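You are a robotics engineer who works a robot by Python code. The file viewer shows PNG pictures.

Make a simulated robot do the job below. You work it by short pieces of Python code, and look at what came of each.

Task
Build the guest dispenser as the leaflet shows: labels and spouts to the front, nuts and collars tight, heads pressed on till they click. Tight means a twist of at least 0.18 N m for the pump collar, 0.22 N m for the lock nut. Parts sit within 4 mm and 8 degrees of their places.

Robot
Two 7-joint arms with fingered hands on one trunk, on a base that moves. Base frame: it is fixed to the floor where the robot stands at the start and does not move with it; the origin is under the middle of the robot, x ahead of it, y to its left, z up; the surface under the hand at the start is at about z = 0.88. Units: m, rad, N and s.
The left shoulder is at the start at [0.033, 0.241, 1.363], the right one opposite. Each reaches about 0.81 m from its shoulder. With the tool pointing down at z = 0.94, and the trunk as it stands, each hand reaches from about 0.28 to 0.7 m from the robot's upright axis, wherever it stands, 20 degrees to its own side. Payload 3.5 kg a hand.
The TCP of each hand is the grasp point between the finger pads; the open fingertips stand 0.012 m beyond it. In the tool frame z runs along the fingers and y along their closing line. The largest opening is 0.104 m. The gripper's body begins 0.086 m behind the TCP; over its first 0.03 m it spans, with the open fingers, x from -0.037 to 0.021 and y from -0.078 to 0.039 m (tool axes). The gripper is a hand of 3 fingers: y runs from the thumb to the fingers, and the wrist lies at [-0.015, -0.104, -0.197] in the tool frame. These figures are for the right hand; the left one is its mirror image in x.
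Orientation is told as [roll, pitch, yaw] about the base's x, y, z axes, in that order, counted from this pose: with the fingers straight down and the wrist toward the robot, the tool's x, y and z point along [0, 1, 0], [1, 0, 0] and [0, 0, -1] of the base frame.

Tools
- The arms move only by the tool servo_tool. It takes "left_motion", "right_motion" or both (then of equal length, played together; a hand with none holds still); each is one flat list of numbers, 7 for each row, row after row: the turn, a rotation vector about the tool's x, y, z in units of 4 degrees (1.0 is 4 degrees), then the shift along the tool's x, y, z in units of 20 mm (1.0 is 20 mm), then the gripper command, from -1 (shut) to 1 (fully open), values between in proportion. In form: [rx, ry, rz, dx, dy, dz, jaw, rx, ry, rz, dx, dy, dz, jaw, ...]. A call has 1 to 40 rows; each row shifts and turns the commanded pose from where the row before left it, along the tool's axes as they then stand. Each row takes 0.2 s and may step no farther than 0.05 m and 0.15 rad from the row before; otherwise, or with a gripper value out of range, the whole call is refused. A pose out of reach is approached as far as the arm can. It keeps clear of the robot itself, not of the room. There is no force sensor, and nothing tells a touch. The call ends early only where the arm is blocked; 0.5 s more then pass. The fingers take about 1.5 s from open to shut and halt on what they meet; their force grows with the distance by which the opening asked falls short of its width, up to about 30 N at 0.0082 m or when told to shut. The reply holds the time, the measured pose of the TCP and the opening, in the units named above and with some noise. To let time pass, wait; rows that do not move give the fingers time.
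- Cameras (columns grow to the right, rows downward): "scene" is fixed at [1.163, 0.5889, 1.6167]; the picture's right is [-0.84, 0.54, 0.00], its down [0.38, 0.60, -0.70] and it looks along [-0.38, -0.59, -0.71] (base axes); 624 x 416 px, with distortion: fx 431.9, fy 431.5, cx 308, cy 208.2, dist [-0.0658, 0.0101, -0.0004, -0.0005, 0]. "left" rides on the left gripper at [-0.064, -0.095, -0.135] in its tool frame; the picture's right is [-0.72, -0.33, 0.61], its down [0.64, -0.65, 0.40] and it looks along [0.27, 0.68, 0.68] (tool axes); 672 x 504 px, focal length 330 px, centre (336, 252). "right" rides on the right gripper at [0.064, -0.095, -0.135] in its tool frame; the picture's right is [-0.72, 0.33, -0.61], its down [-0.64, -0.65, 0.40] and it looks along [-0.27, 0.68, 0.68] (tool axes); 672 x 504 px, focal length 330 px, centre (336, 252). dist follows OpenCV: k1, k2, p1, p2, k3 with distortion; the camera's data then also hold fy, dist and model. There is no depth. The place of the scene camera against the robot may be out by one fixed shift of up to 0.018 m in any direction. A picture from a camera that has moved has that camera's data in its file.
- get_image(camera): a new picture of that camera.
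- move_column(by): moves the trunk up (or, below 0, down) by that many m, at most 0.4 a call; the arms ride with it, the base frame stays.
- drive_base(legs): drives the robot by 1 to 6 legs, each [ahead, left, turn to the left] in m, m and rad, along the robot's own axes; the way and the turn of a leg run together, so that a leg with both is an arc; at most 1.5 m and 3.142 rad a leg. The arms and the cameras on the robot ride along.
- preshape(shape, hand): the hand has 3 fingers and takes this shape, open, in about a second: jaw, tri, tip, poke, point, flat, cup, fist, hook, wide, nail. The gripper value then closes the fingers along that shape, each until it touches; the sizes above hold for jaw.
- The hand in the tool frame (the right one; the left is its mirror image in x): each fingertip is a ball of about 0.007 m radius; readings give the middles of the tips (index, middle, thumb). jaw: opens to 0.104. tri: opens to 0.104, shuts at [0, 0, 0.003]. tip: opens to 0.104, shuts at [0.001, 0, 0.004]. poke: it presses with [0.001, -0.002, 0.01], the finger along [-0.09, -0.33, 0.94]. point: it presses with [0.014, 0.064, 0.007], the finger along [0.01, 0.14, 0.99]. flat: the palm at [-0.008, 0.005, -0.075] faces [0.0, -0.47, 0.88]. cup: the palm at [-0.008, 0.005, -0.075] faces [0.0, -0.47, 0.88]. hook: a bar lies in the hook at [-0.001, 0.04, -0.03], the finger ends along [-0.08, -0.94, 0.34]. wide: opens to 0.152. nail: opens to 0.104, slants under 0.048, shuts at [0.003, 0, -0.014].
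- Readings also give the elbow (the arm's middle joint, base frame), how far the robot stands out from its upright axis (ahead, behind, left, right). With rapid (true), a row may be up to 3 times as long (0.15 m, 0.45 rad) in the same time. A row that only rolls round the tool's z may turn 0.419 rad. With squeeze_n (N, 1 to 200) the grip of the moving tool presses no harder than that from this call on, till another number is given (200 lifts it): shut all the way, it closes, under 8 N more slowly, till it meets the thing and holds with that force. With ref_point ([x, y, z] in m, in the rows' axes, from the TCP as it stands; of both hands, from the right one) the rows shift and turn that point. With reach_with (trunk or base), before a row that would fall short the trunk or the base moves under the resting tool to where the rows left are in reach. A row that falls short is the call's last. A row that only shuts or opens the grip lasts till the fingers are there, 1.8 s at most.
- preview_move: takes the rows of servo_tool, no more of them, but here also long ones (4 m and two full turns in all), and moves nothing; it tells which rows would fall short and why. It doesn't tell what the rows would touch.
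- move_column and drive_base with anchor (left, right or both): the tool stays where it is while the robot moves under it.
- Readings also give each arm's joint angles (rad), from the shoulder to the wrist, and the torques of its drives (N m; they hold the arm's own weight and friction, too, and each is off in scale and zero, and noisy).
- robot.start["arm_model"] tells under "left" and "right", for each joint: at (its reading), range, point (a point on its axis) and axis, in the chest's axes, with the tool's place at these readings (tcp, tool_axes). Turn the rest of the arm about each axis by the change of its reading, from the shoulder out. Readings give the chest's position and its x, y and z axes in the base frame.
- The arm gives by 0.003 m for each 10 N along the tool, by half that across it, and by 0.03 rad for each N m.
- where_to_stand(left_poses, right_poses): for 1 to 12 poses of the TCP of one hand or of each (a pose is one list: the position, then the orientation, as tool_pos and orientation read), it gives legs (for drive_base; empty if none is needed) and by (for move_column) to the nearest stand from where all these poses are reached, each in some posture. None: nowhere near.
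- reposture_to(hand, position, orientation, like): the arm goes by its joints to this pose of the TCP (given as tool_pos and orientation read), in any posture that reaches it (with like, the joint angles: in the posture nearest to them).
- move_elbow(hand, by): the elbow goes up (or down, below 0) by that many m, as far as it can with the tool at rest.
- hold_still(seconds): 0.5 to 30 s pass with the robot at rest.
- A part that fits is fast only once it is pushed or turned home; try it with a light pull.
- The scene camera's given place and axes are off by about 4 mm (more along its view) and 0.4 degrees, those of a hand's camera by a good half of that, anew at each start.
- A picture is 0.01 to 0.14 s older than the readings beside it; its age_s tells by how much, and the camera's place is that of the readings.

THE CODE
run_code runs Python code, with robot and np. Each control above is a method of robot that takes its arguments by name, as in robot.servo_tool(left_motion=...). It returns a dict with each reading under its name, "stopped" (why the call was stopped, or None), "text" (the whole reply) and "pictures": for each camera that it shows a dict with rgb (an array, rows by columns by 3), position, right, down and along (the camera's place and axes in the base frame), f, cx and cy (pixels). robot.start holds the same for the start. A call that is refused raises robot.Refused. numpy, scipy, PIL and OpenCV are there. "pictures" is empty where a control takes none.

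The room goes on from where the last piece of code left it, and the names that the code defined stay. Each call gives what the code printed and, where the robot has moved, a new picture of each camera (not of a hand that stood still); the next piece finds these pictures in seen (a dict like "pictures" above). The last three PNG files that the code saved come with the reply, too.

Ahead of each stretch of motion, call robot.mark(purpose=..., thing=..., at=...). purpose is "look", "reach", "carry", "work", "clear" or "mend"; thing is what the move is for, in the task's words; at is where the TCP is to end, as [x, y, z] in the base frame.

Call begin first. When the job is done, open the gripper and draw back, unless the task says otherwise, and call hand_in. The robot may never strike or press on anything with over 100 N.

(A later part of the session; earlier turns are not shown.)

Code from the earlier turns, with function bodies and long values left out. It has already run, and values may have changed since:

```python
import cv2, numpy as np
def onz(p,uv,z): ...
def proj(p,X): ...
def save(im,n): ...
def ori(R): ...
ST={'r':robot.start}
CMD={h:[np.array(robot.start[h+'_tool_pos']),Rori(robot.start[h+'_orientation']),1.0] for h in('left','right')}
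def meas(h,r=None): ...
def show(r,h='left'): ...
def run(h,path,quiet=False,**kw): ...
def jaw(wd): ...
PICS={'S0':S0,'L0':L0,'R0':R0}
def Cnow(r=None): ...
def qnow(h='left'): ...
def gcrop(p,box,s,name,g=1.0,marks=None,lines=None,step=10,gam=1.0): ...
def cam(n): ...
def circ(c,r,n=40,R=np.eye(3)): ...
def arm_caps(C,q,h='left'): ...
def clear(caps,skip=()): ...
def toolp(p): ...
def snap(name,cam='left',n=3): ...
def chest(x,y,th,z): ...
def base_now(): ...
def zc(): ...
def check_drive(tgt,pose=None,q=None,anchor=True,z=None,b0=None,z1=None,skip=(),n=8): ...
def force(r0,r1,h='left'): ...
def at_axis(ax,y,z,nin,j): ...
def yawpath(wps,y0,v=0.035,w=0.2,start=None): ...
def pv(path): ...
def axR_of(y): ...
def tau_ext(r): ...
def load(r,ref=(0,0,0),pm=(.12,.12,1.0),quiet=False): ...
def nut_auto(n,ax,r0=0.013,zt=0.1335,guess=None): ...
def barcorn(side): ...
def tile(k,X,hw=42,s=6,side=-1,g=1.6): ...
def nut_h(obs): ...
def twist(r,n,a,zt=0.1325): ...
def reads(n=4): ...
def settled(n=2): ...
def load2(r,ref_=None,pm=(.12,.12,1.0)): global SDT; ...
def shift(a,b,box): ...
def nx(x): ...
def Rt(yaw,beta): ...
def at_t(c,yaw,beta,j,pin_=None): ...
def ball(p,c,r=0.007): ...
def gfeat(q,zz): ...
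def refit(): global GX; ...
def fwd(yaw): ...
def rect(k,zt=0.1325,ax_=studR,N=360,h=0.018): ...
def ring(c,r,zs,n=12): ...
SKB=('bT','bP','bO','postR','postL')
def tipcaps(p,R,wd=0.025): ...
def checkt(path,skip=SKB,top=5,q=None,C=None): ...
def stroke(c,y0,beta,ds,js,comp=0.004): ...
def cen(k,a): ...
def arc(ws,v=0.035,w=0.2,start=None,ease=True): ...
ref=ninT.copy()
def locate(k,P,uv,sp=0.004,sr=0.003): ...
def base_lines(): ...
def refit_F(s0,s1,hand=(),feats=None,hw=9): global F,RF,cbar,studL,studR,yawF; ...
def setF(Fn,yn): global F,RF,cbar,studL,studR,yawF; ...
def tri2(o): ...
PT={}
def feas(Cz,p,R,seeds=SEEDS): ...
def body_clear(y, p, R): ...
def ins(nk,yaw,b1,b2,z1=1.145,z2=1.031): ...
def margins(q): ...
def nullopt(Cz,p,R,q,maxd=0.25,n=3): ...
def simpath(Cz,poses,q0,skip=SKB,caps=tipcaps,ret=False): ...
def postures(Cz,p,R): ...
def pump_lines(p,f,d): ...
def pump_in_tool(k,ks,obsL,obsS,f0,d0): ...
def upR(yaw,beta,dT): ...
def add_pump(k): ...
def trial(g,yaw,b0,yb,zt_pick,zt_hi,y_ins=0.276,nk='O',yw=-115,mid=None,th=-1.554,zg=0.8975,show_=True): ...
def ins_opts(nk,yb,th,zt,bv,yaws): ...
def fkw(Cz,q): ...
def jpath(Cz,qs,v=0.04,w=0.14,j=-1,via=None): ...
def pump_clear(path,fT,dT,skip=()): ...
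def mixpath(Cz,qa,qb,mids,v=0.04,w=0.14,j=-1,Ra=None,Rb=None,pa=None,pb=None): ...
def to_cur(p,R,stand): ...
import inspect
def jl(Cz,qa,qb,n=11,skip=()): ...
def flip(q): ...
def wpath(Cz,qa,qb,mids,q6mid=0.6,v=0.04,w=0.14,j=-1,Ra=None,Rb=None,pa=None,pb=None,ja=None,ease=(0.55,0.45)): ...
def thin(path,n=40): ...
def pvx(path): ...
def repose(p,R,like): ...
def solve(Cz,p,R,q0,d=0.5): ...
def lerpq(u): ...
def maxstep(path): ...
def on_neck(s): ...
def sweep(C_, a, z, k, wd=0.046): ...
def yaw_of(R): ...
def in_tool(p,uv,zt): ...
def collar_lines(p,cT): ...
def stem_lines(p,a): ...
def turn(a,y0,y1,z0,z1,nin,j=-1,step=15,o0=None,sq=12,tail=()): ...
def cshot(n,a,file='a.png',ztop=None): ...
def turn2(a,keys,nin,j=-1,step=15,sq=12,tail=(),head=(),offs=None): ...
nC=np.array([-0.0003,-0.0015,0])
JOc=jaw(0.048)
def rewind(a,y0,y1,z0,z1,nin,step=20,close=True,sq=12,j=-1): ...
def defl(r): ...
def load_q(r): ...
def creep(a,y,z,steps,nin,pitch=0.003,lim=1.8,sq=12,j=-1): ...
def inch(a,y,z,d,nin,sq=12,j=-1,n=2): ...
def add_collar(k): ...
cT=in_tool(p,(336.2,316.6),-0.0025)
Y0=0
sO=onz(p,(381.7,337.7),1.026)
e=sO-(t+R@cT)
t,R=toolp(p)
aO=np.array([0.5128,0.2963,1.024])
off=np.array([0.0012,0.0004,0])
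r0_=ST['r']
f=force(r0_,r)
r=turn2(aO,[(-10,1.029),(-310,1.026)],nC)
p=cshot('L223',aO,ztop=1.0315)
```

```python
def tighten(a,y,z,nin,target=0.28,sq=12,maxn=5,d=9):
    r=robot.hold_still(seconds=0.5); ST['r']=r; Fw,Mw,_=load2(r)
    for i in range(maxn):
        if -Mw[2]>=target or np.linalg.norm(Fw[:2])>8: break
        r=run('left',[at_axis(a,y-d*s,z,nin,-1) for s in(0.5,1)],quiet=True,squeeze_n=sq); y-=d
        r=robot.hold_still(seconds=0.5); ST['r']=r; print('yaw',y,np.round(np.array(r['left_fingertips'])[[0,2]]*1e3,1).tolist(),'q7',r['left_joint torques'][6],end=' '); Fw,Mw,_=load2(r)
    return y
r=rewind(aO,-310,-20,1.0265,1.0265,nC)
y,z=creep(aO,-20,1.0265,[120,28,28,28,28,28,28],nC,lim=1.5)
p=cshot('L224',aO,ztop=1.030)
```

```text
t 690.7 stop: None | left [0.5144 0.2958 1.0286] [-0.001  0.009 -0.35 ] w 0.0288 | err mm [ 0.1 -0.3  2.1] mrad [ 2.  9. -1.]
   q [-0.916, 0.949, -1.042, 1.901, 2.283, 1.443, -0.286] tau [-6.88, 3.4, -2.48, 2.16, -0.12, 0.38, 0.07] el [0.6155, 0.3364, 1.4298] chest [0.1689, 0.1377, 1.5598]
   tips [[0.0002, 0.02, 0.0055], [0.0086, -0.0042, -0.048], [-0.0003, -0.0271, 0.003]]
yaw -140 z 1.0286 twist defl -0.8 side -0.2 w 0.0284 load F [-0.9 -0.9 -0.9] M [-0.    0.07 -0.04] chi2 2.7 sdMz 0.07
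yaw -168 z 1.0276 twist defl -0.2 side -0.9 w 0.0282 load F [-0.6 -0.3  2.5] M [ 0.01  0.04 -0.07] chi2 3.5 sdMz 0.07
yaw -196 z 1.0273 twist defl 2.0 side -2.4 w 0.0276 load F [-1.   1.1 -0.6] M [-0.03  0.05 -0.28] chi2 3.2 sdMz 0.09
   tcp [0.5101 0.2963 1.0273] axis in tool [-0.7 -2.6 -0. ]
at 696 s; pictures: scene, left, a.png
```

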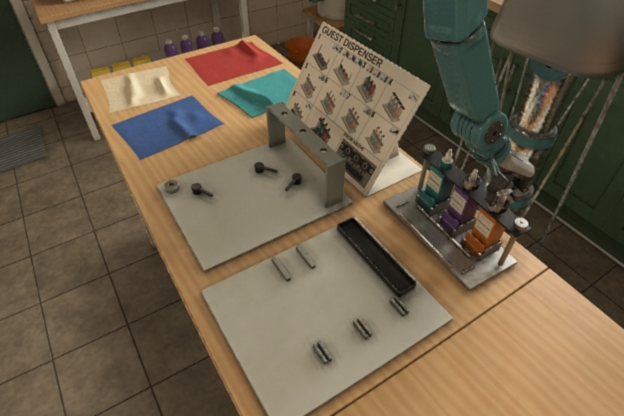

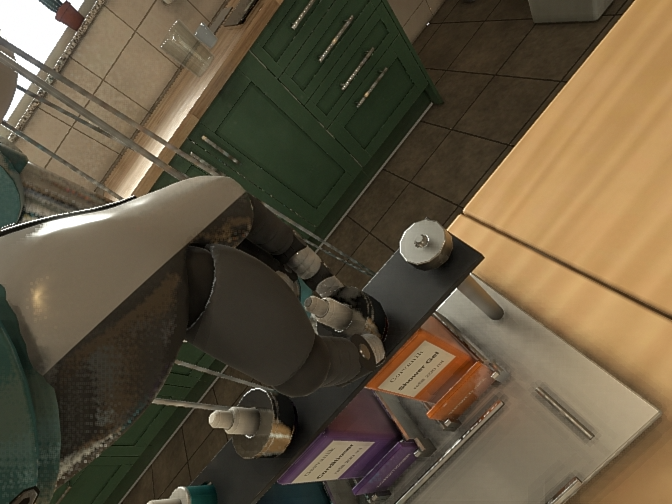

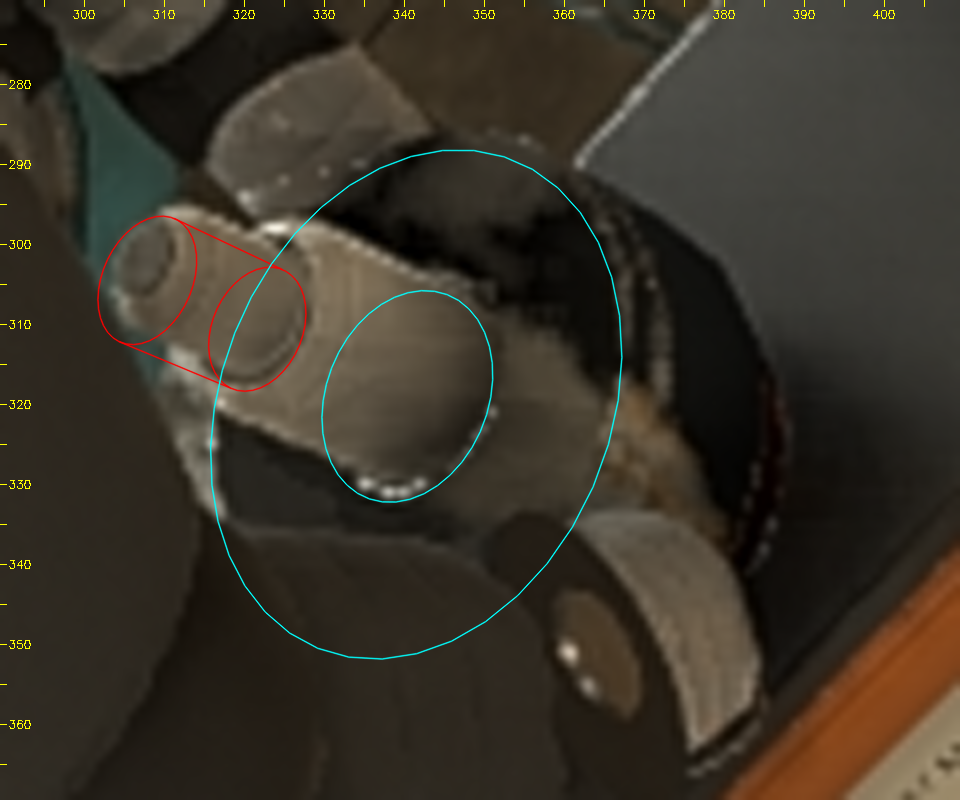

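```python
y=tighten(aO,y,z,nC,target=0.30,maxn=3); rS=ST['r']; show(rS)
```

```text
load F [-1.   0.9  0. ] M [-0.23  0.04 -0.19] chi2 18.0 sdMz 0.07
yaw -205 [[0.6, 18.1, 4.0], [-4.4, -23.0, 3.4]] q7 -0.25   load F [-0.7  0.5  1.4] M [-0.08  0.03 -0.38] chi2 2.7 sdMz 0.07
t 698.4 stop: None | left [0.5109 0.2966 1.0265] [ 0.006 -0.004  2.717] w 0.029 | err mm [-0.4 -0.1  1.5] mrad [-4.  6. 12.]
   q [0.396, 1.381, -2.199, 1.848, -0.632, 0.147, 0.119] tau [-1.59, 8.29, -1.89, 2.21, -0.26, 1.07, -0.25] el [0.6996, 0.1859, 1.4802] chest [0.1688, 0.138, 1.5598]
at 698 s; pictures: scene, left
```

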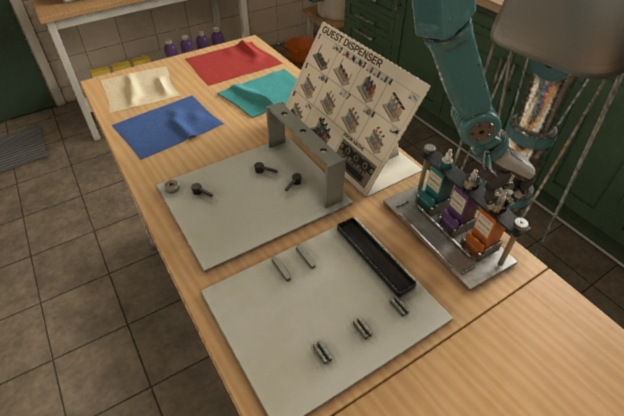

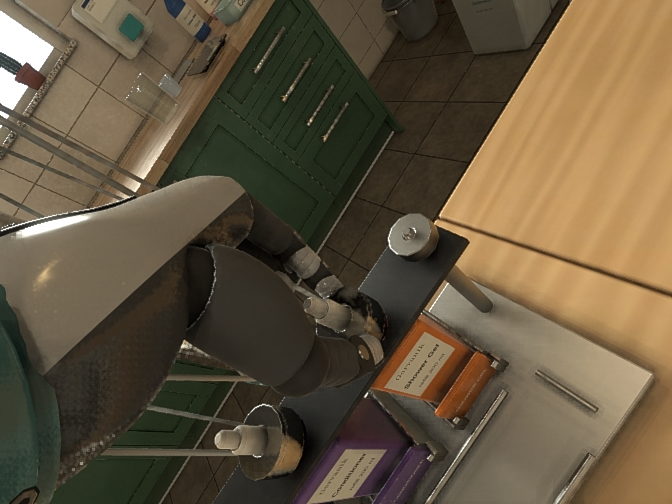

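```python
add_collar('O')
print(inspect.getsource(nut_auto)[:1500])
aL=np.array([0.5172,0.3528,1.0217])
for k in('L224','L214','L209'):
    pp=cam(k); print(k,proj(pp,aL))
pp=cam('L224'); u=proj(pp,aL); x0,y0=int(u[0])-35,int(u[1])-35
gcrop(pp,(x0,y0,x0+70,y0+70),10,'a.png',step=5,lines=[circ(aL,0.013),circ(aL,0.003)])
Cz=Cnow(); q=qnow(); P0,R0c,_=CMD['left']; nN=np.array([-0.0003,-0.001,0])
pL,RL,_=at_axis(aL,-185,1.021,nN,0)
path=[(P0,R0c,JOc)]+yawpath([(P0+[0,0,0.032],y,JOc),(P0+[0.001,0.012,0.05],y+3,JOc),(pL+[0,-0.008,0.05],-188,jaw(0.042)),(pL+[0,0,0.025],-185,jaw(0.04)),(pL,-185,jaw(0.04))],y,v=0.022,w=0.12,start=(P0,R0c,JOc))
print(len(path),simpath(Cz,path[4:],q,SKB+('bar',)),pv(path))
print(clear(tipcaps(*at_axis(aL,-230,1.021,nN,0)[:2],0.04),SKB+('bar',))[:3])
```

```text
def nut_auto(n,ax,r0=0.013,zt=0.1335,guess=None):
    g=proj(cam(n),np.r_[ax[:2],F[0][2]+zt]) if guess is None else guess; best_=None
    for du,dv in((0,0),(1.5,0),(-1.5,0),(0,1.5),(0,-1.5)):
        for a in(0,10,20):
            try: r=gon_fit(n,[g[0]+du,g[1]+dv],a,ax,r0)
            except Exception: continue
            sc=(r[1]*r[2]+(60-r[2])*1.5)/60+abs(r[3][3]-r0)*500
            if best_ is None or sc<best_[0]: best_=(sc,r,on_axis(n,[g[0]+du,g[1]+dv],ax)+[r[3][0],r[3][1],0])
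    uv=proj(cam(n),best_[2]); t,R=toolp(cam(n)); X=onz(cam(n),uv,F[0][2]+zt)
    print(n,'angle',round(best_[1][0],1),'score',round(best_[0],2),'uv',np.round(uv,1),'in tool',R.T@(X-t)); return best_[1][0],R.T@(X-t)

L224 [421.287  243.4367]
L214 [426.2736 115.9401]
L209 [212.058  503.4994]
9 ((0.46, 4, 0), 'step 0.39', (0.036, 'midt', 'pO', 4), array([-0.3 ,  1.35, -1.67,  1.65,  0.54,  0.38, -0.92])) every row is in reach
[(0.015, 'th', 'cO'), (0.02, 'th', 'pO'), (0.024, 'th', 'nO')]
at 698 s; pictures: scene, a.png
```

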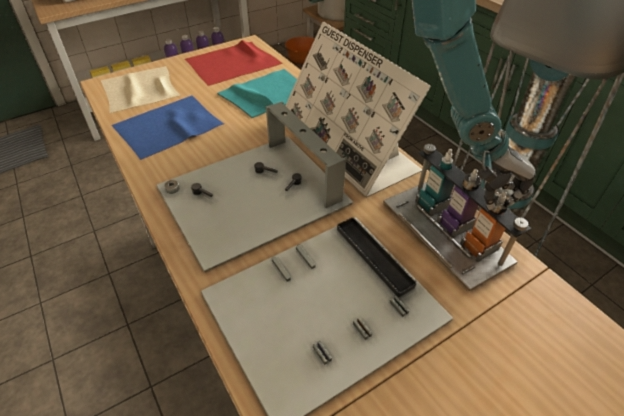

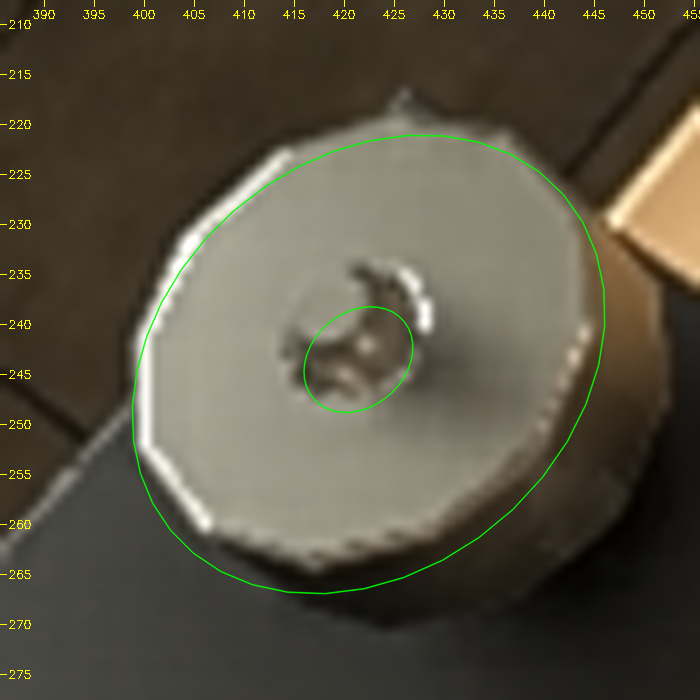

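```python
robot.mark(purpose='reach',thing='left lock nut, to check that it is tight',at=[float(x) for x in pL])
r=run('left',path,squeeze_n=14); print(r['left_fingertips']); rZ=r; load2(r)
snap('L225','left',4); a0,nT_=nut_auto('L225',aL,zt=0.133); p=cam('L225'); t,R=toolp(p); print(t)
gcrop(p,(295,270,395,370),9,'a.png',step=5,lines=[circ(aL,0.013),circ(aL,0.003)])
```

```text
t 701.9 stop: None | left [0.5174 0.3541 1.0202] [ 0.002 -0.005  3.056] w 0.0407 | err mm [ 1.2  1.5 -0.8] mrad [-2.  5.  2.]
   q [0.054, 1.321, -2.108, 1.641, 0.773, 0.454, -1.091] tau [-3.48, 9.66, -2.64, 1.55, -0.09, 0.26, 0.05] el [0.6905, 0.2086, 1.4597] chest [0.1687, 0.1377, 1.56]
[[0.0003, 0.0267, 0.0037], [0.0078, -0.0039, -0.0473], [0.0003, -0.0279, 0.003]]
  load F [-0.7  0.3  0.2] M [-0.09 -0.31 -0.01] chi2 15.3 sdMz 0.05
L225 angle 2.0 score 0.78 uv [340.2 315.8] in tool [-0.0003  0.0005 -0.0005]
[0.5174 0.3545 1.0211]
at 702 s; pictures: scene, left, a.png
```

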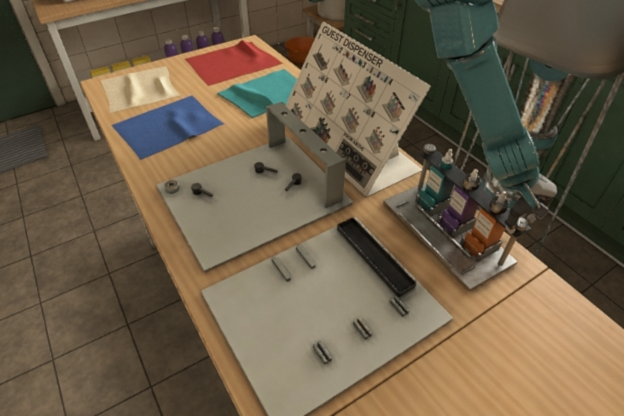

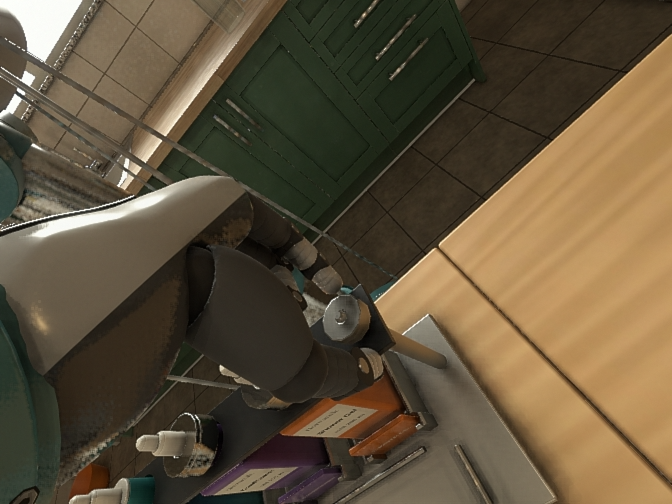

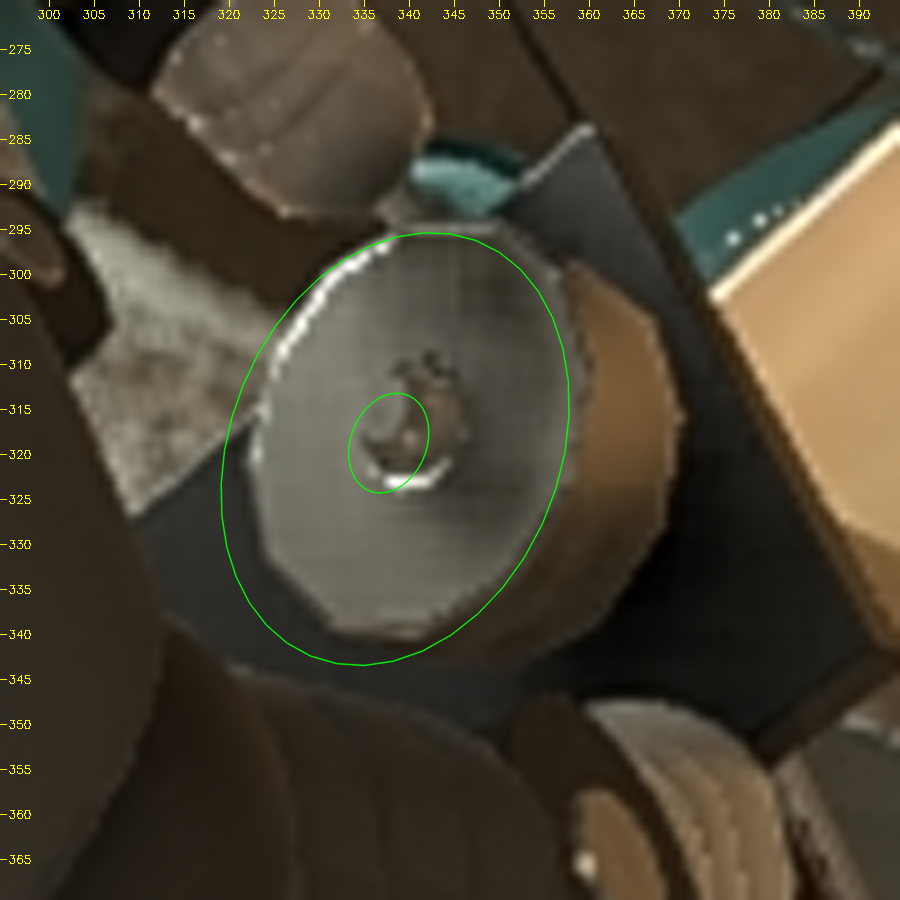

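```python
aLc=CMD['left'][0]+CMD['left'][1]@np.r_[nT_[:2],0]   # the nut's axis in commanded terms
y=-185; zL=1.0222
robot.mark(purpose='work',thing='check the left lock nut for tightness',at=[float(x) for x in aL])
r=run('left',[at_axis(aLc,y,zL,nN,jaw(0.033)),at_axis(aLc,y,zL,nN,-1)],squeeze_n=14); print(r['left_fingertips']); load2(r); rG=r
def probe(a,y,z,nin,d,sq=14,name=None,ax=None):
    r=run('left',[at_axis(a,y-d*s,z,nin,-1) for s in(0.5,1)],quiet=True,squeeze_n=sq); y-=d
    r=robot.hold_still(seconds=0.5); ST['r']=r; lag=((r['left_orientation'][2]-ori(CMD['left'][1])[2]+np.pi)%(2*np.pi)-np.pi)*1e3
    print('yaw',y,np.round(np.array(r['left_fingertips'])[[0,2]]*1e3,1).tolist(),'q7',r['left_joint torques'][6],'lag %.0f'%lag,end=' '); Fw,Mw,_=load2(r)
    if name: snap(name,'left',4); nut_auto(name,ax,zt=0.133)
    return y,Fw,Mw
y,Fw,Mw=probe(aLc,y,zL,nN,10,name='L226',ax=aL)
if -Mw[2]<0.26 and np.linalg.norm(Fw[:2])<6: y,Fw,Mw=probe(aLc,y,zL,nN,6,name='L227',ax=aL)
p=cam(list(PICS)[-1]); gcrop(p,(295,270,395,370),9,'a.png',step=5)
```

```text
t 704.8 stop: None | left [0.5143 0.3545 1.0249] [ 0.    -0.005  3.054] w 0.0227 | err mm [-0.4  1.8  2.7] mrad [ 0.  5. -0.]
   q [0.051, 1.326, -2.101, 1.656, 0.782, 0.44, -1.107] tau [-1.91, 9.51, -1.89, 0.86, -0.03, 0.74, 0.03] el [0.6899, 0.2069, 1.4612] chest [0.1685, 0.1382, 1.56]
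[[-0.001, 0.014, 0.0039], [0.0087, -0.0028, -0.0576], [-0.0001, -0.0212, 0.0022]]
  load F [ 0.9 -1.  -0.8] M [-0.22  0.06  0.18] chi2 5.6 sdMz 0.05
yaw -195 [[0.4, 14.0, 4.4], [-2.0, -20.3, 1.9]] q7 0.0 lag 2   load F [ 0.7 -2.1 -0.2] M [-0.    0.13  0.02] chi2 12.1 sdMz 0.05
L226 angle 1.4 score 1.06 uv [345.2 318.8] in tool [-0.0011 -0.0013  0.0019]
yaw -201 [[0.4, 14.0, 4.4], [-0.3, -18.5, 1.3]] q7 -0.01 lag 3   load F [ 1.7 -1.4  3.9] M [-0.03  0.03 -0.06] chi2 1.0 sdMz 0.05
L227 angle 1.3 score 1.2 uv [346.6 318.8] in tool [-0.0017 -0.0014  0.0024]
at 708 s; pictures: scene, left, a.png
```

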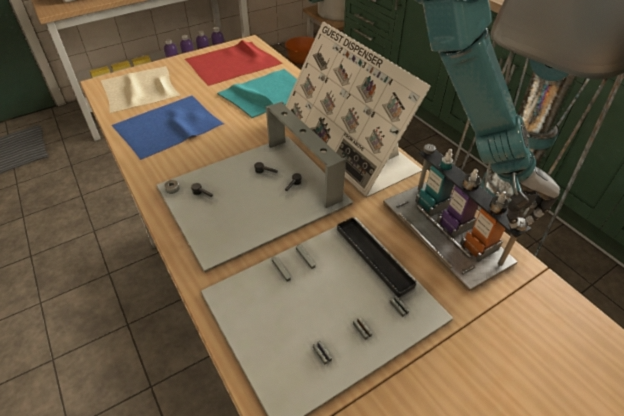

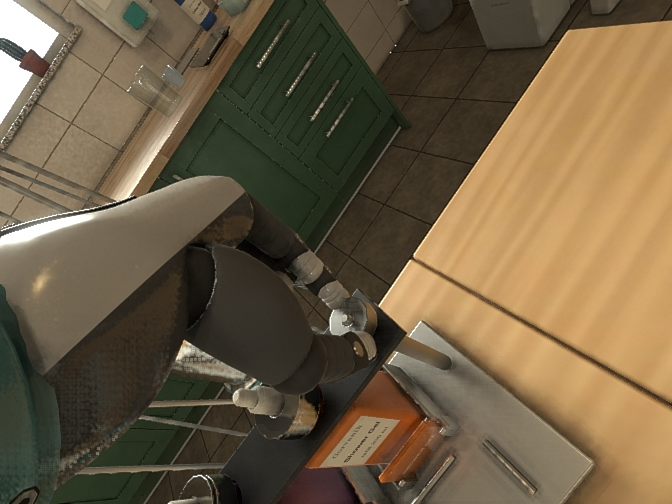

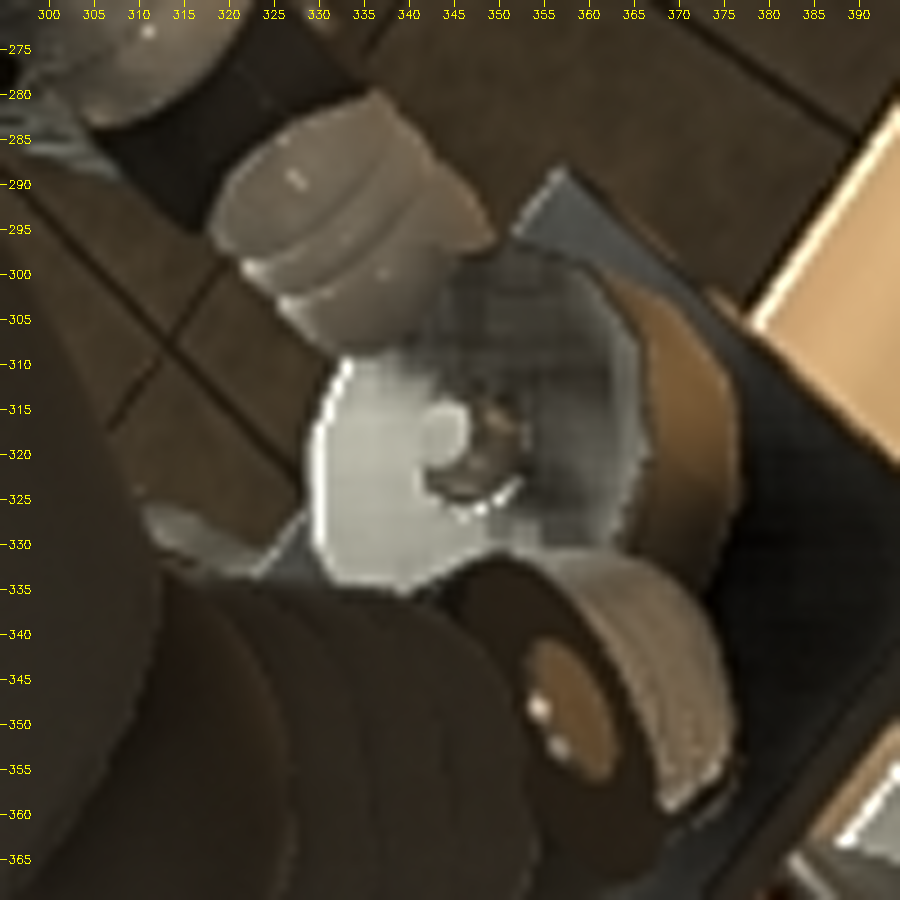

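```python
def topview(k,uv,z,hw=0.018,n=400):
    p=cam(k); c=onz(p,uv,z); g=np.linspace(-hw,hw,n); X,Y=np.meshgrid(g,-g); Pw=np.c_[c[0]+X.ravel(),c[1]+Y.ravel(),np.full(X.size,z)]
    U=proj(p,Pw).reshape(n,n,2).astype(np.float32); im=cv2.remap(p['f32'].astype(np.float32),U[...,0],U[...,1],cv2.INTER_CUBIC); im=np.clip(im*1.3,0,255).astype(np.uint8).copy()
    for a in range(0,360,30):
        e=np.array([np.cos(np.radians(a)),-np.sin(np.radians(a))]); cv2.line(im,tuple((n/2+e*n*0.40).astype(int)),tuple((n/2+e*n*0.46).astype(int)),(255,0,0),1)
    return im
save(np.vstack([np.hstack([topview('L224',(421.3,241.2),1.0217),topview('L225',(340.2,315.8),1.0217)]),np.hstack([topview('L226',(345.2,318.8),1.0217),topview('L227',(346.6,318.8),1.0217)])]),'a.png')
```

```text
at 708 s; pictures: a.png
```

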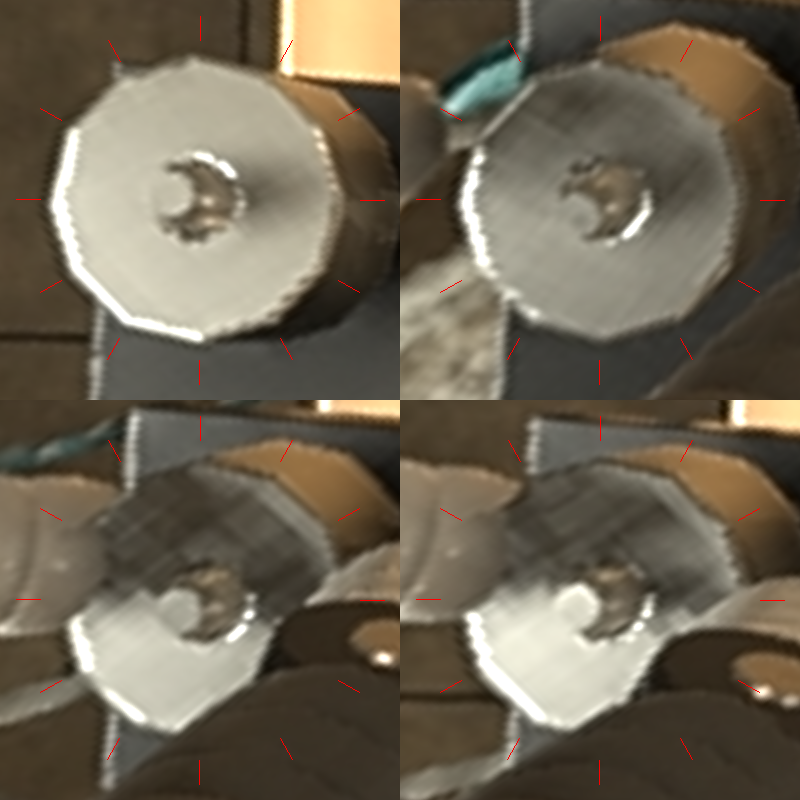

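```python
robot.mark(purpose='mend',thing='regrip the left lock nut lower',at=[float(x) for x in aL])
P0,R0c,_=CMD['left']; zL=1.0185; aLc=aLc+np.array([0.0003,-0.001,0]); y=-188
path=[(P0,R0c,jaw(0.036)),at_axis(aLc,-195,1.0205,nN,jaw(0.036)),at_axis(aLc,y,zL,nN,jaw(0.036)),at_axis(aLc,y,zL,nN,jaw(0.033)),at_axis(aLc,y,zL,nN,-1)]
r=run('left',path,squeeze_n=14); print(r['left_fingertips']); load2(r)
snap('L228','left',4); nut_auto('L228',aL,zt=0.133); p=cam('L228'); print(toolp(p)[0]); gcrop(p,(295,270,395,370),9,'a.png',step=5)
```

```text
t 711.0 stop: None | left [0.5151 0.3526 1.021 ] [ 0.001 -0.008  3.004] w 0.0225 | err mm [0.2 0.8 2.5] mrad [0. 8. 2.]
   q [0.058, 1.325, -2.087, 1.66, 0.714, 0.4, -1.073] tau [-2.57, 9.97, -3.1, 1.06, -0.2, 0.2, 0.16] el [0.6917, 0.2079, 1.4616] chest [0.1675, 0.1385, 1.5595]
[[-0.0007, 0.0151, 0.0039], [0.0084, -0.0035, -0.0494], [-0.0004, -0.0196, 0.0021]]
  load F [0.9 0.2 1. ] M [ 0.17  0.1  -0.04] chi2 13.5 sdMz 0.05
L228 angle 0.8 score 0.88 uv [343.6 316.6] in tool [-0.0018 -0.001  -0.0002]
[0.515  0.3523 1.0215]
at 711 s; pictures: scene, left, a.png
```

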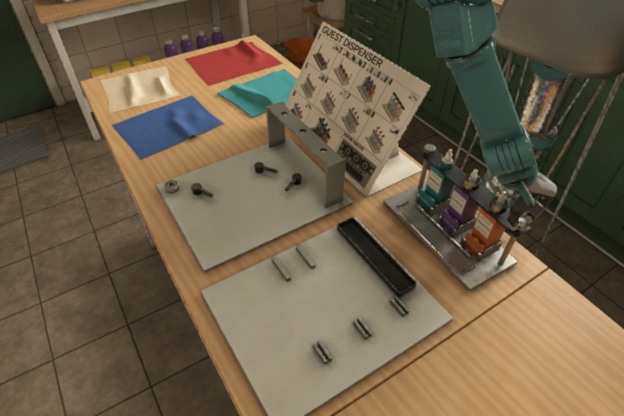

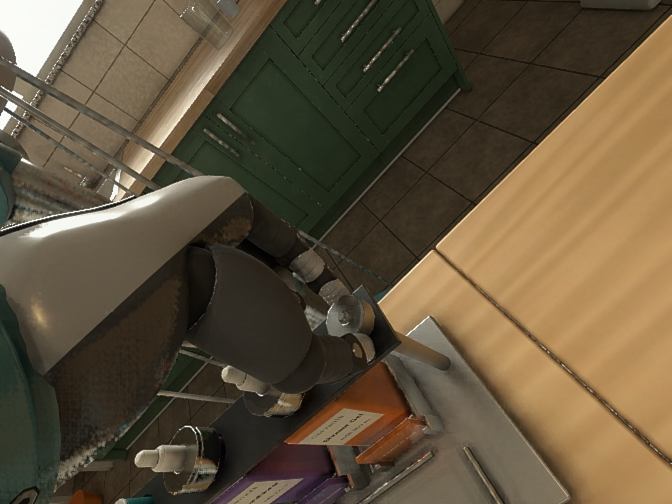

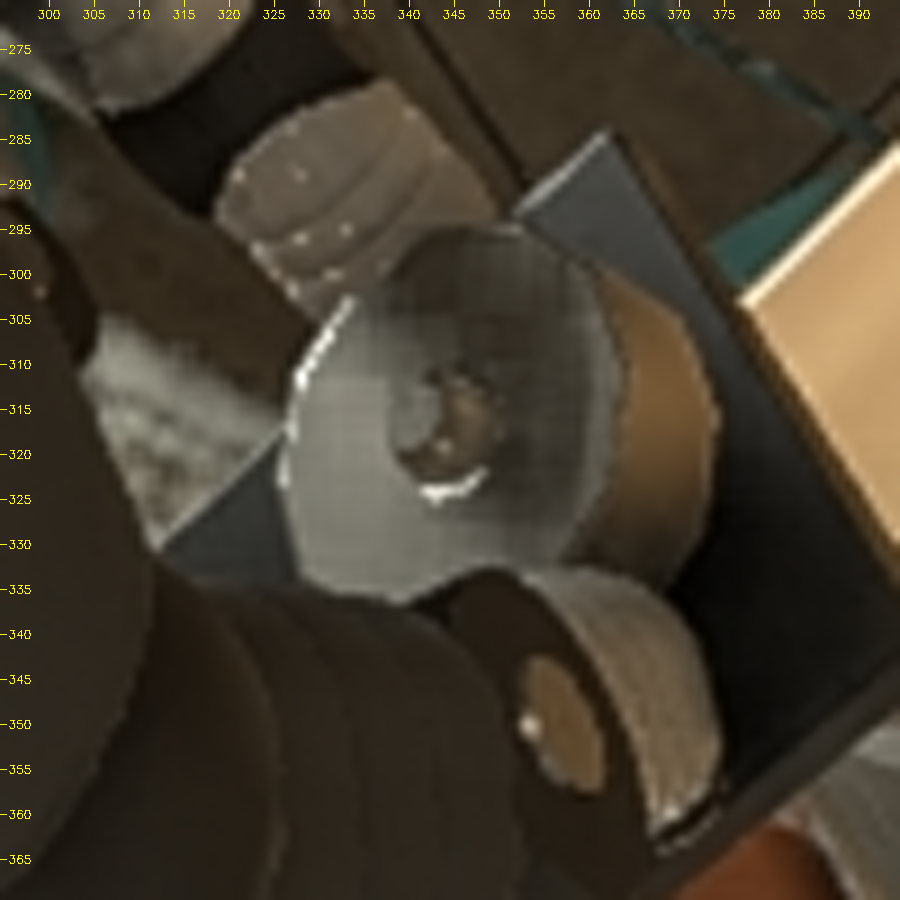

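```python
robot.mark(purpose='work',thing='check the left lock nut for tightness',at=[float(x) for x in aL])
y,Fw,Mw=probe(aLc,y,zL,nN,11,name='L229',ax=aL)
if -Mw[2]<0.28 and np.linalg.norm(Fw[:2])<6: y,Fw,Mw=probe(aLc,y,zL,nN,6,name='L230',ax=aL)
p=cam(list(PICS)[-1]); gcrop(p,(295,270,395,370),9,'a.png',step=5)
```

```text
yaw -199 [[-0.1, 15.0, 4.2], [-1.9, -19.1, 1.1]] q7 0.04 lag -2   load F [ 1.5  0.7 -0.3] M [-0.11 -0.   -0.  ] chi2 2.8 sdMz 0.05
L229 angle 0.1 score 1.04 uv [344.  314.3] in tool [-0.0027 -0.0003 -0.0006]
yaw -205 [[-0.1, 15.0, 4.2], [-2.5, -17.7, 3.1]] q7 0.01 lag 1   load F [-0.4  0.4 -1.5] M [ 0.11  0.04 -0.16] chi2 15.2 sdMz 0.05
L230 angle 28.3 score 0.98 uv [343.1 315.3] in tool [-0.0021 -0.0005 -0.0007]
at 714 s; pictures: scene, left, a.png
```

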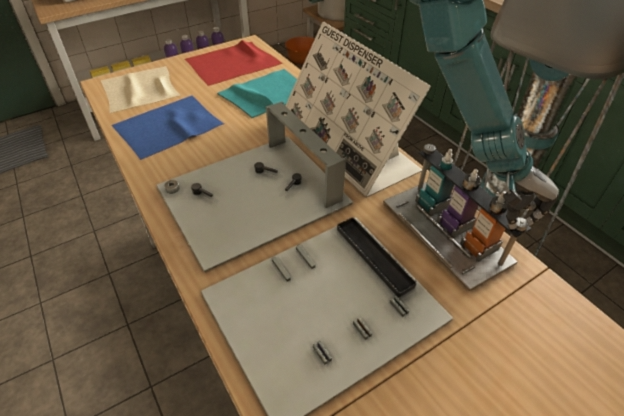

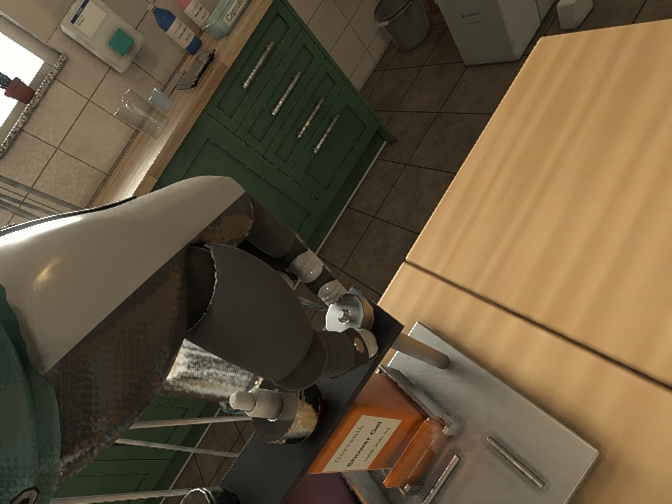

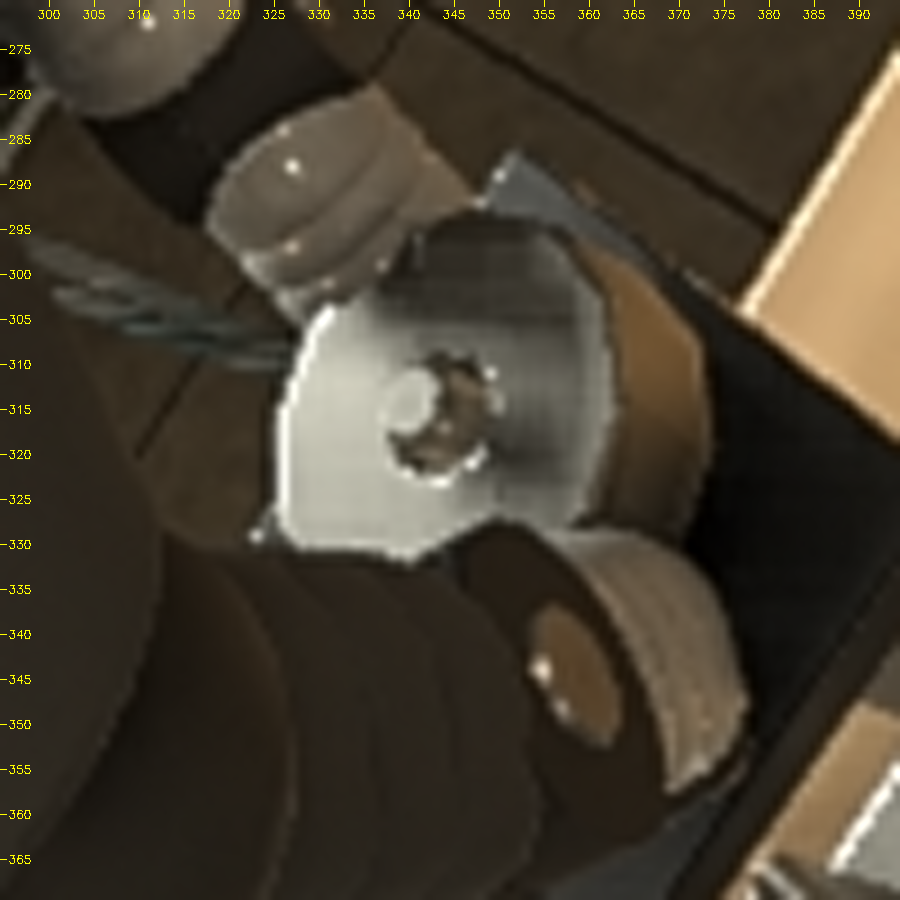

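```python
y,Fw,Mw=probe(aLc,y,zL,nN,7,sq=20,name='L231',ax=aL); print(ST['r']['left_joint torques'],ST['r']['left_grip_width'])
p=cam('L231'); gcrop(p,(295,270,395,370),9,'a.png',step=5)
```

```text
yaw -212 [[-0.1, 15.0, 4.2], [-2.5, -17.8, 1.9]] q7 -0.06 lag 10   load F [-0.1  1.6 -1.8] M [-0.1   0.14 -0.1 ] chi2 5.1 sdMz 0.06
L231 angle 0.5 score 1.04 uv [343.2 314.6] in tool [-0.0028 -0.001  -0.0018]
[-2.1, 8.21, -2.86, 1.34, -0.11, 0.33, -0.06] 0.0187
at 715 s; pictures: scene, left, a.png
```

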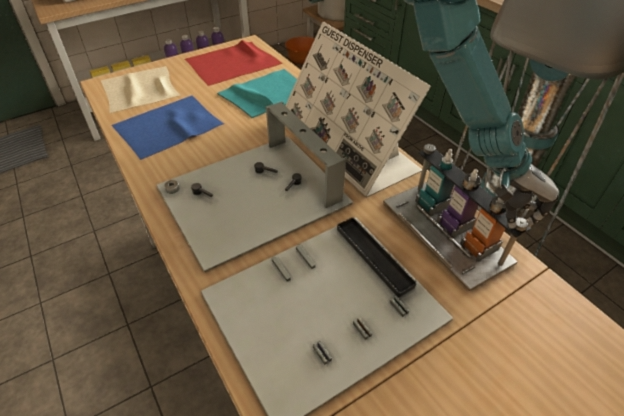

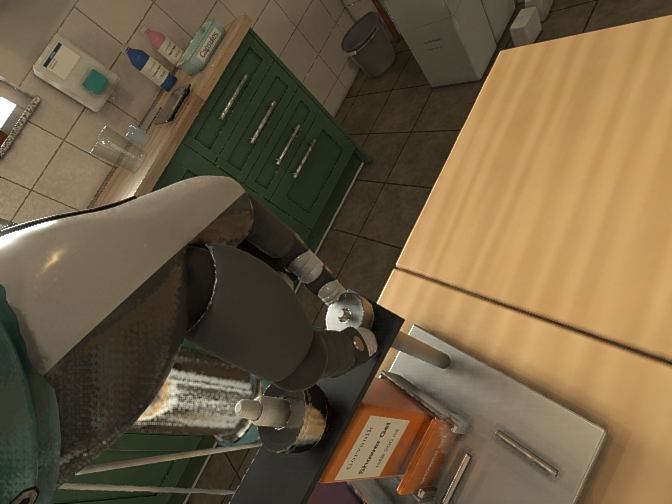

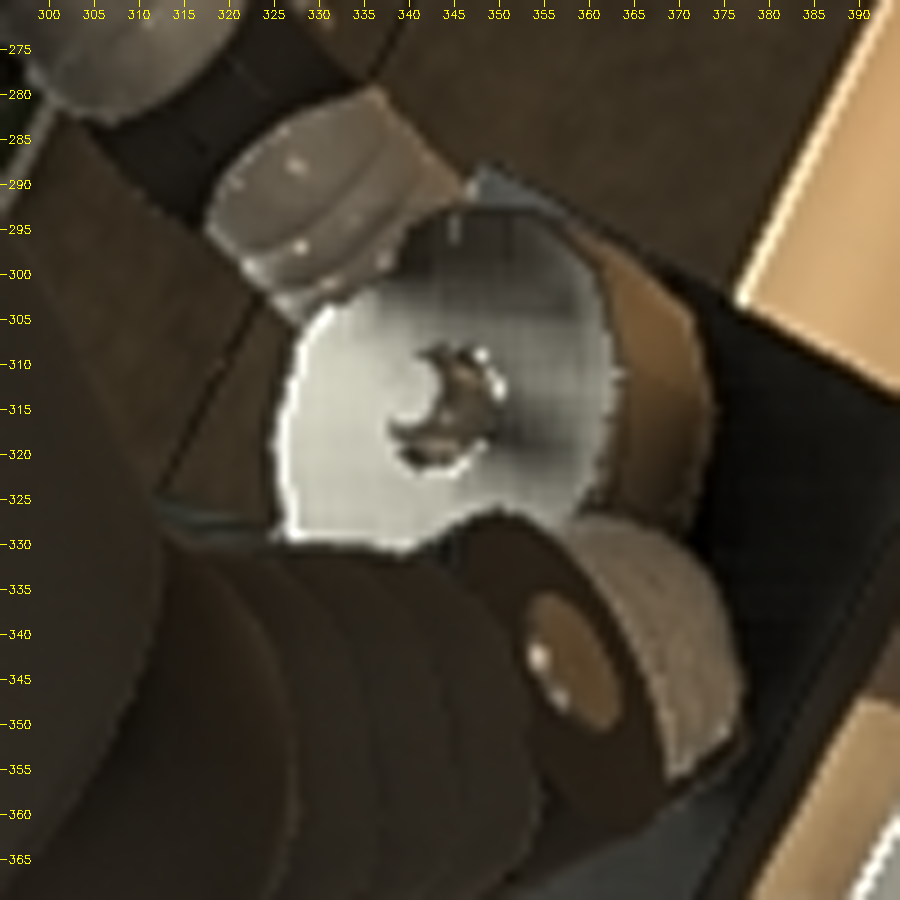

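```python
y,Fw,Mw=probe(aLc,y,zL,nN,7,sq=30,name='L232',ax=aL); print(ST['r']['left_joint torques'],ST['r']['left_grip_width'])
p=cam('L232'); gcrop(p,(295,270,395,370),9,'a.png',step=5)
```

```text
yaw -219 [[-0.1, 15.0, 4.2], [-4.1, -17.4, 2.9]] q7 -0.18 lag 11   load F [ 1.1 -0.   1.7] M [-0.04  0.   -0.33] chi2 5.6 sdMz 0.06
L232 angle 0.4 score 1.03 uv [343.9 315. ] in tool [-0.0026 -0.0008 -0.0008]
[-1.82, 8.46, -2.67, 1.54, -0.18, 0.12, -0.18] 0.0176
at 716 s; pictures: scene, left, a.png
```

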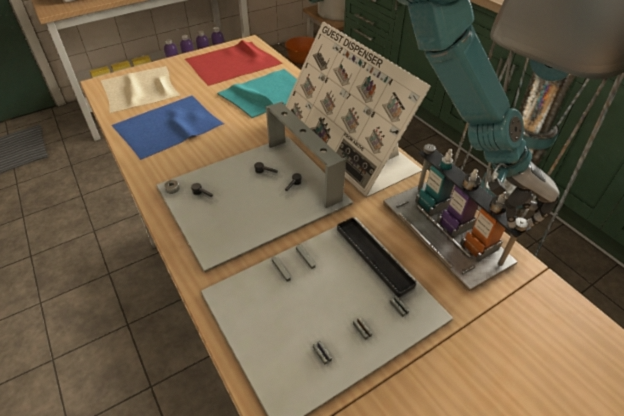

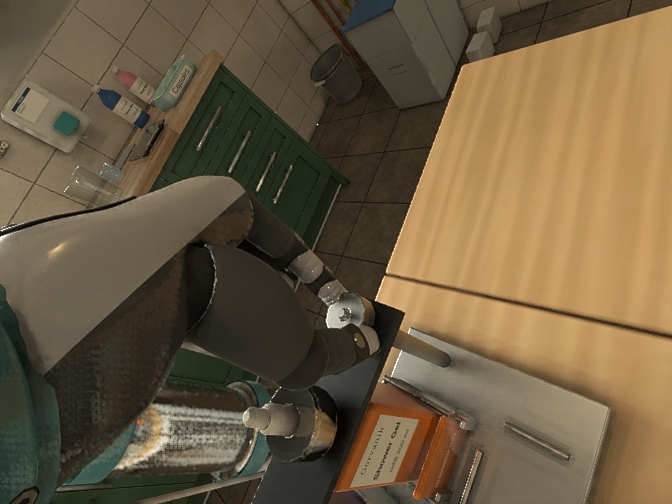

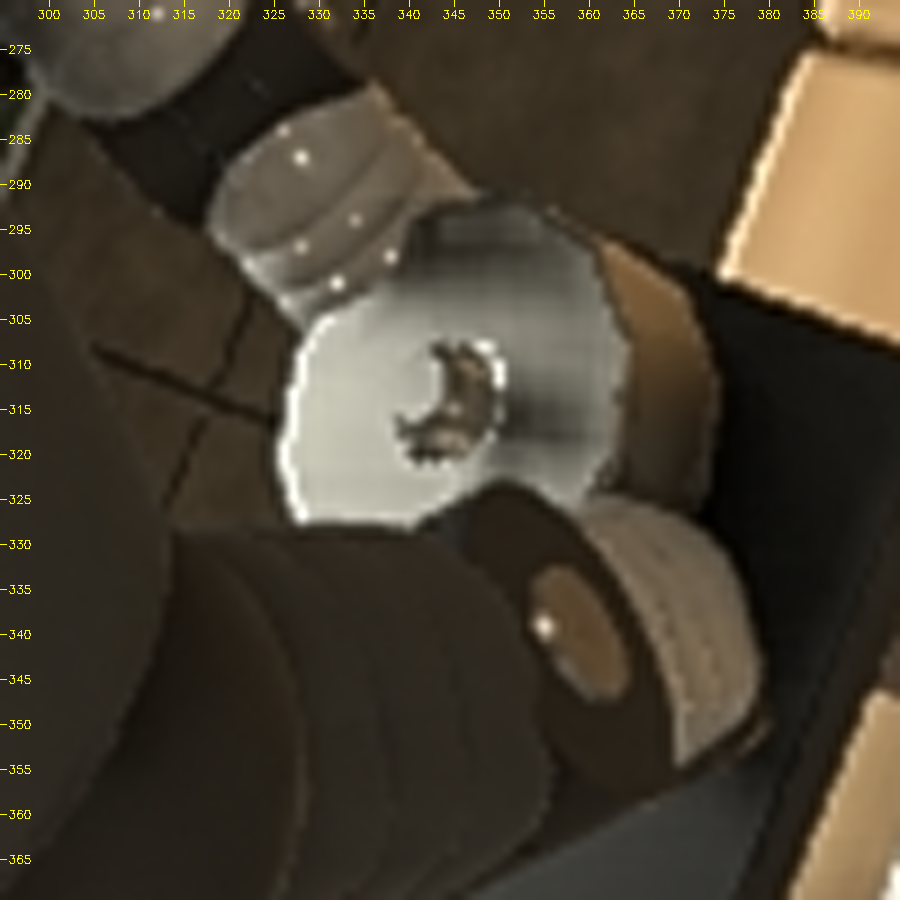

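```python
robot.mark(purpose='clear',thing='left lock nut',at=[0.53,0.35,1.09])
P0,R0c,_=CMD['left']; rN=ST['r']
c3=PT['c3'].copy()
for yb,z in((-0.1,1.29),(-0.15,1.29),(-0.15,1.32),(-0.22,1.32),(-0.26,1.335)):
    C_=chest(0.168,yb,-1.416,z)
    for yw in(0,-20,-40):
        pc3,Rc3,_=at_axis(c3,yw,0.9005,nN,0)
        print(yb,z,yw,[(np.round(qq,2).tolist(),clear(tipcaps(pc3,Rc3,0.048)+arm_caps(C_,qq))[0][0]) for qq in postures(C_,pc3,Rc3) if qq[2]<-0.5 and margins(qq).min()>0.25])
```

```text
-0.1 1.29 0 [([0.66, 1.41, -1.25, 0.81, -1.91, 0.62, -1.95], 0.068)]
-0.1 1.29 -20 [([0.29, 1.43, -0.85, 0.78, -1.56, 0.43, -2.61], 0.067)]
-0.1 1.29 -40 [([0.79, 1.38, -1.64, 0.53, -0.31, 0.46, 2.41], 0.065)]
-0.15 1.29 0 [([0.34, 1.53, -1.11, 0.92, -1.83, 0.5, -1.9], 0.074), ([0.23, 1.52, -0.99, 0.92, 1.3, -0.51, 1.24], 0.074)]
-0.15 1.29 -20 [([0.09, 1.54, -0.96, 0.86, 2.0, -0.26, 0.35], 0.075)]
-0.15 1.29 -40 [([0.41, 1.47, -1.36, 0.61, -0.08, 0.45, 2.21], 0.069)]
-0.15 1.32 0 [([0.4, 1.42, -1.17, 0.79, -1.82, 0.47, -1.95], 0.096)]
-0.15 1.32 -20 []
-0.15 1.32 -40 [([0.41, 1.27, -1.27, 0.31, -0.16, 0.57, 2.19], 0.081), ([0.71, 1.26, -2.18, 0.31, -2.53, -0.59, -1.13], 0.082)]
-0.22 1.32 0 [([0.05, 1.53, -1.11, 0.87, 1.55, -0.26, 1.18], 0.103), ([0.09, 1.53, -1.16, 0.87, -1.59, 0.26, -1.97], 0.103)]
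-0.22 1.32 -20 [([0.35, 1.51, -1.59, 0.75, 0.25, 0.21, 2.32], 0.101), ([0.91, 1.49, -2.26, 0.75, -2.59, -0.22, -1.01], 0.102)]
-0.22 1.32 -40 []
-0.26 1.335 0 [([-0.21, 1.49, -0.96, 0.8, 1.86, -0.16, 0.91], 0.114), ([-0.21, 1.49, -0.96, 0.8, -1.28, 0.16, -2.23], 0.114)]
-0.26 1.335 -20 [([0.09, 1.44, -1.46, 0.63, 0.63, 0.3, 2.03], 0.109), ([0.37, 1.44, -1.87, 0.63, -2.3, -0.33, -1.21], 0.11)]
-0.26 1.335 -40 []
at 716 s; pictures: none, as the robot has not moved
```

```python
ST5=(0.168,-0.15,-1.416); Z5=1.29; YC=-20
pc3,Rc3,_=at_axis(c3,YC,0.9003,nN,0); b0=base_now(); Cz=Cnow(); q=qnow()
T0=pc3+[-0.006,0,0.05]+np.r_[b0[:2]-np.array(ST5[:2]),zc()-Z5]; print(b0,T0)
JO2=jaw(0.04)
path=[(P0,R0c,JO2)]+yawpath([(P0+[0,0,0.025],y+2,JO2),(P0+[0.012,0.003,0.06],y+10,JO2),((0.72,0.25,1.15),-135,JOc),(T0,YC,JOc)],y,v=0.042,w=0.135,start=(P0,R0c,JO2))
print(len(path),maxstep(path),simpath(Cz,path[1:],q,SKB+('bar',)),pv(path))
r=run('left',path,squeeze_n=12); q=qnow()
Cx,qx,px,Rx=check_drive(ST5,anchor=False); print(clear(arm_caps(chest(*ST5,Z5),q))[:2])
```

```text
[ 0.1747  0.1388 -1.416 ] [1.0205 0.0299 1.2201]
29 (np.float64(0.036482009231124206), np.float64(0.13115834677706678)) ('fail 0/28', array([ 0.56,  1.33, -2.54,  1.89,  0.44, -0.02, -1.14])) every row is in reach
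t 726.1 stop: None | left [1.0206 0.0278 1.2191] [ 0.002  0.008 -0.35 ] w 0.0475 | err mm [ 0.1 -2.1 -1. ] mrad [ 5.  7. -1.]
   q [-1.035, 1.927, -0.522, 0.927, 0.606, 0.232, 2.398] tau [4.79, 7.02, 0.4, -4.63, 0.22, -0.22, 0.04] el [0.7081, 0.1085, 1.5879] chest [0.1693, 0.1374, 1.561]
  drive: worst (0.324, 'th', 'beam', np.float64(0.168), True) max x 0.174 ik True q [-0.98  1.94 -0.55  0.98  0.61  0.19  2.38] tool [ 1.0138 -0.2589  1.2201]
[(0.086, 'upper', 'leaflet'), (0.161, 'fore', 'beam')]
at 726 s; pictures: scene, left
```

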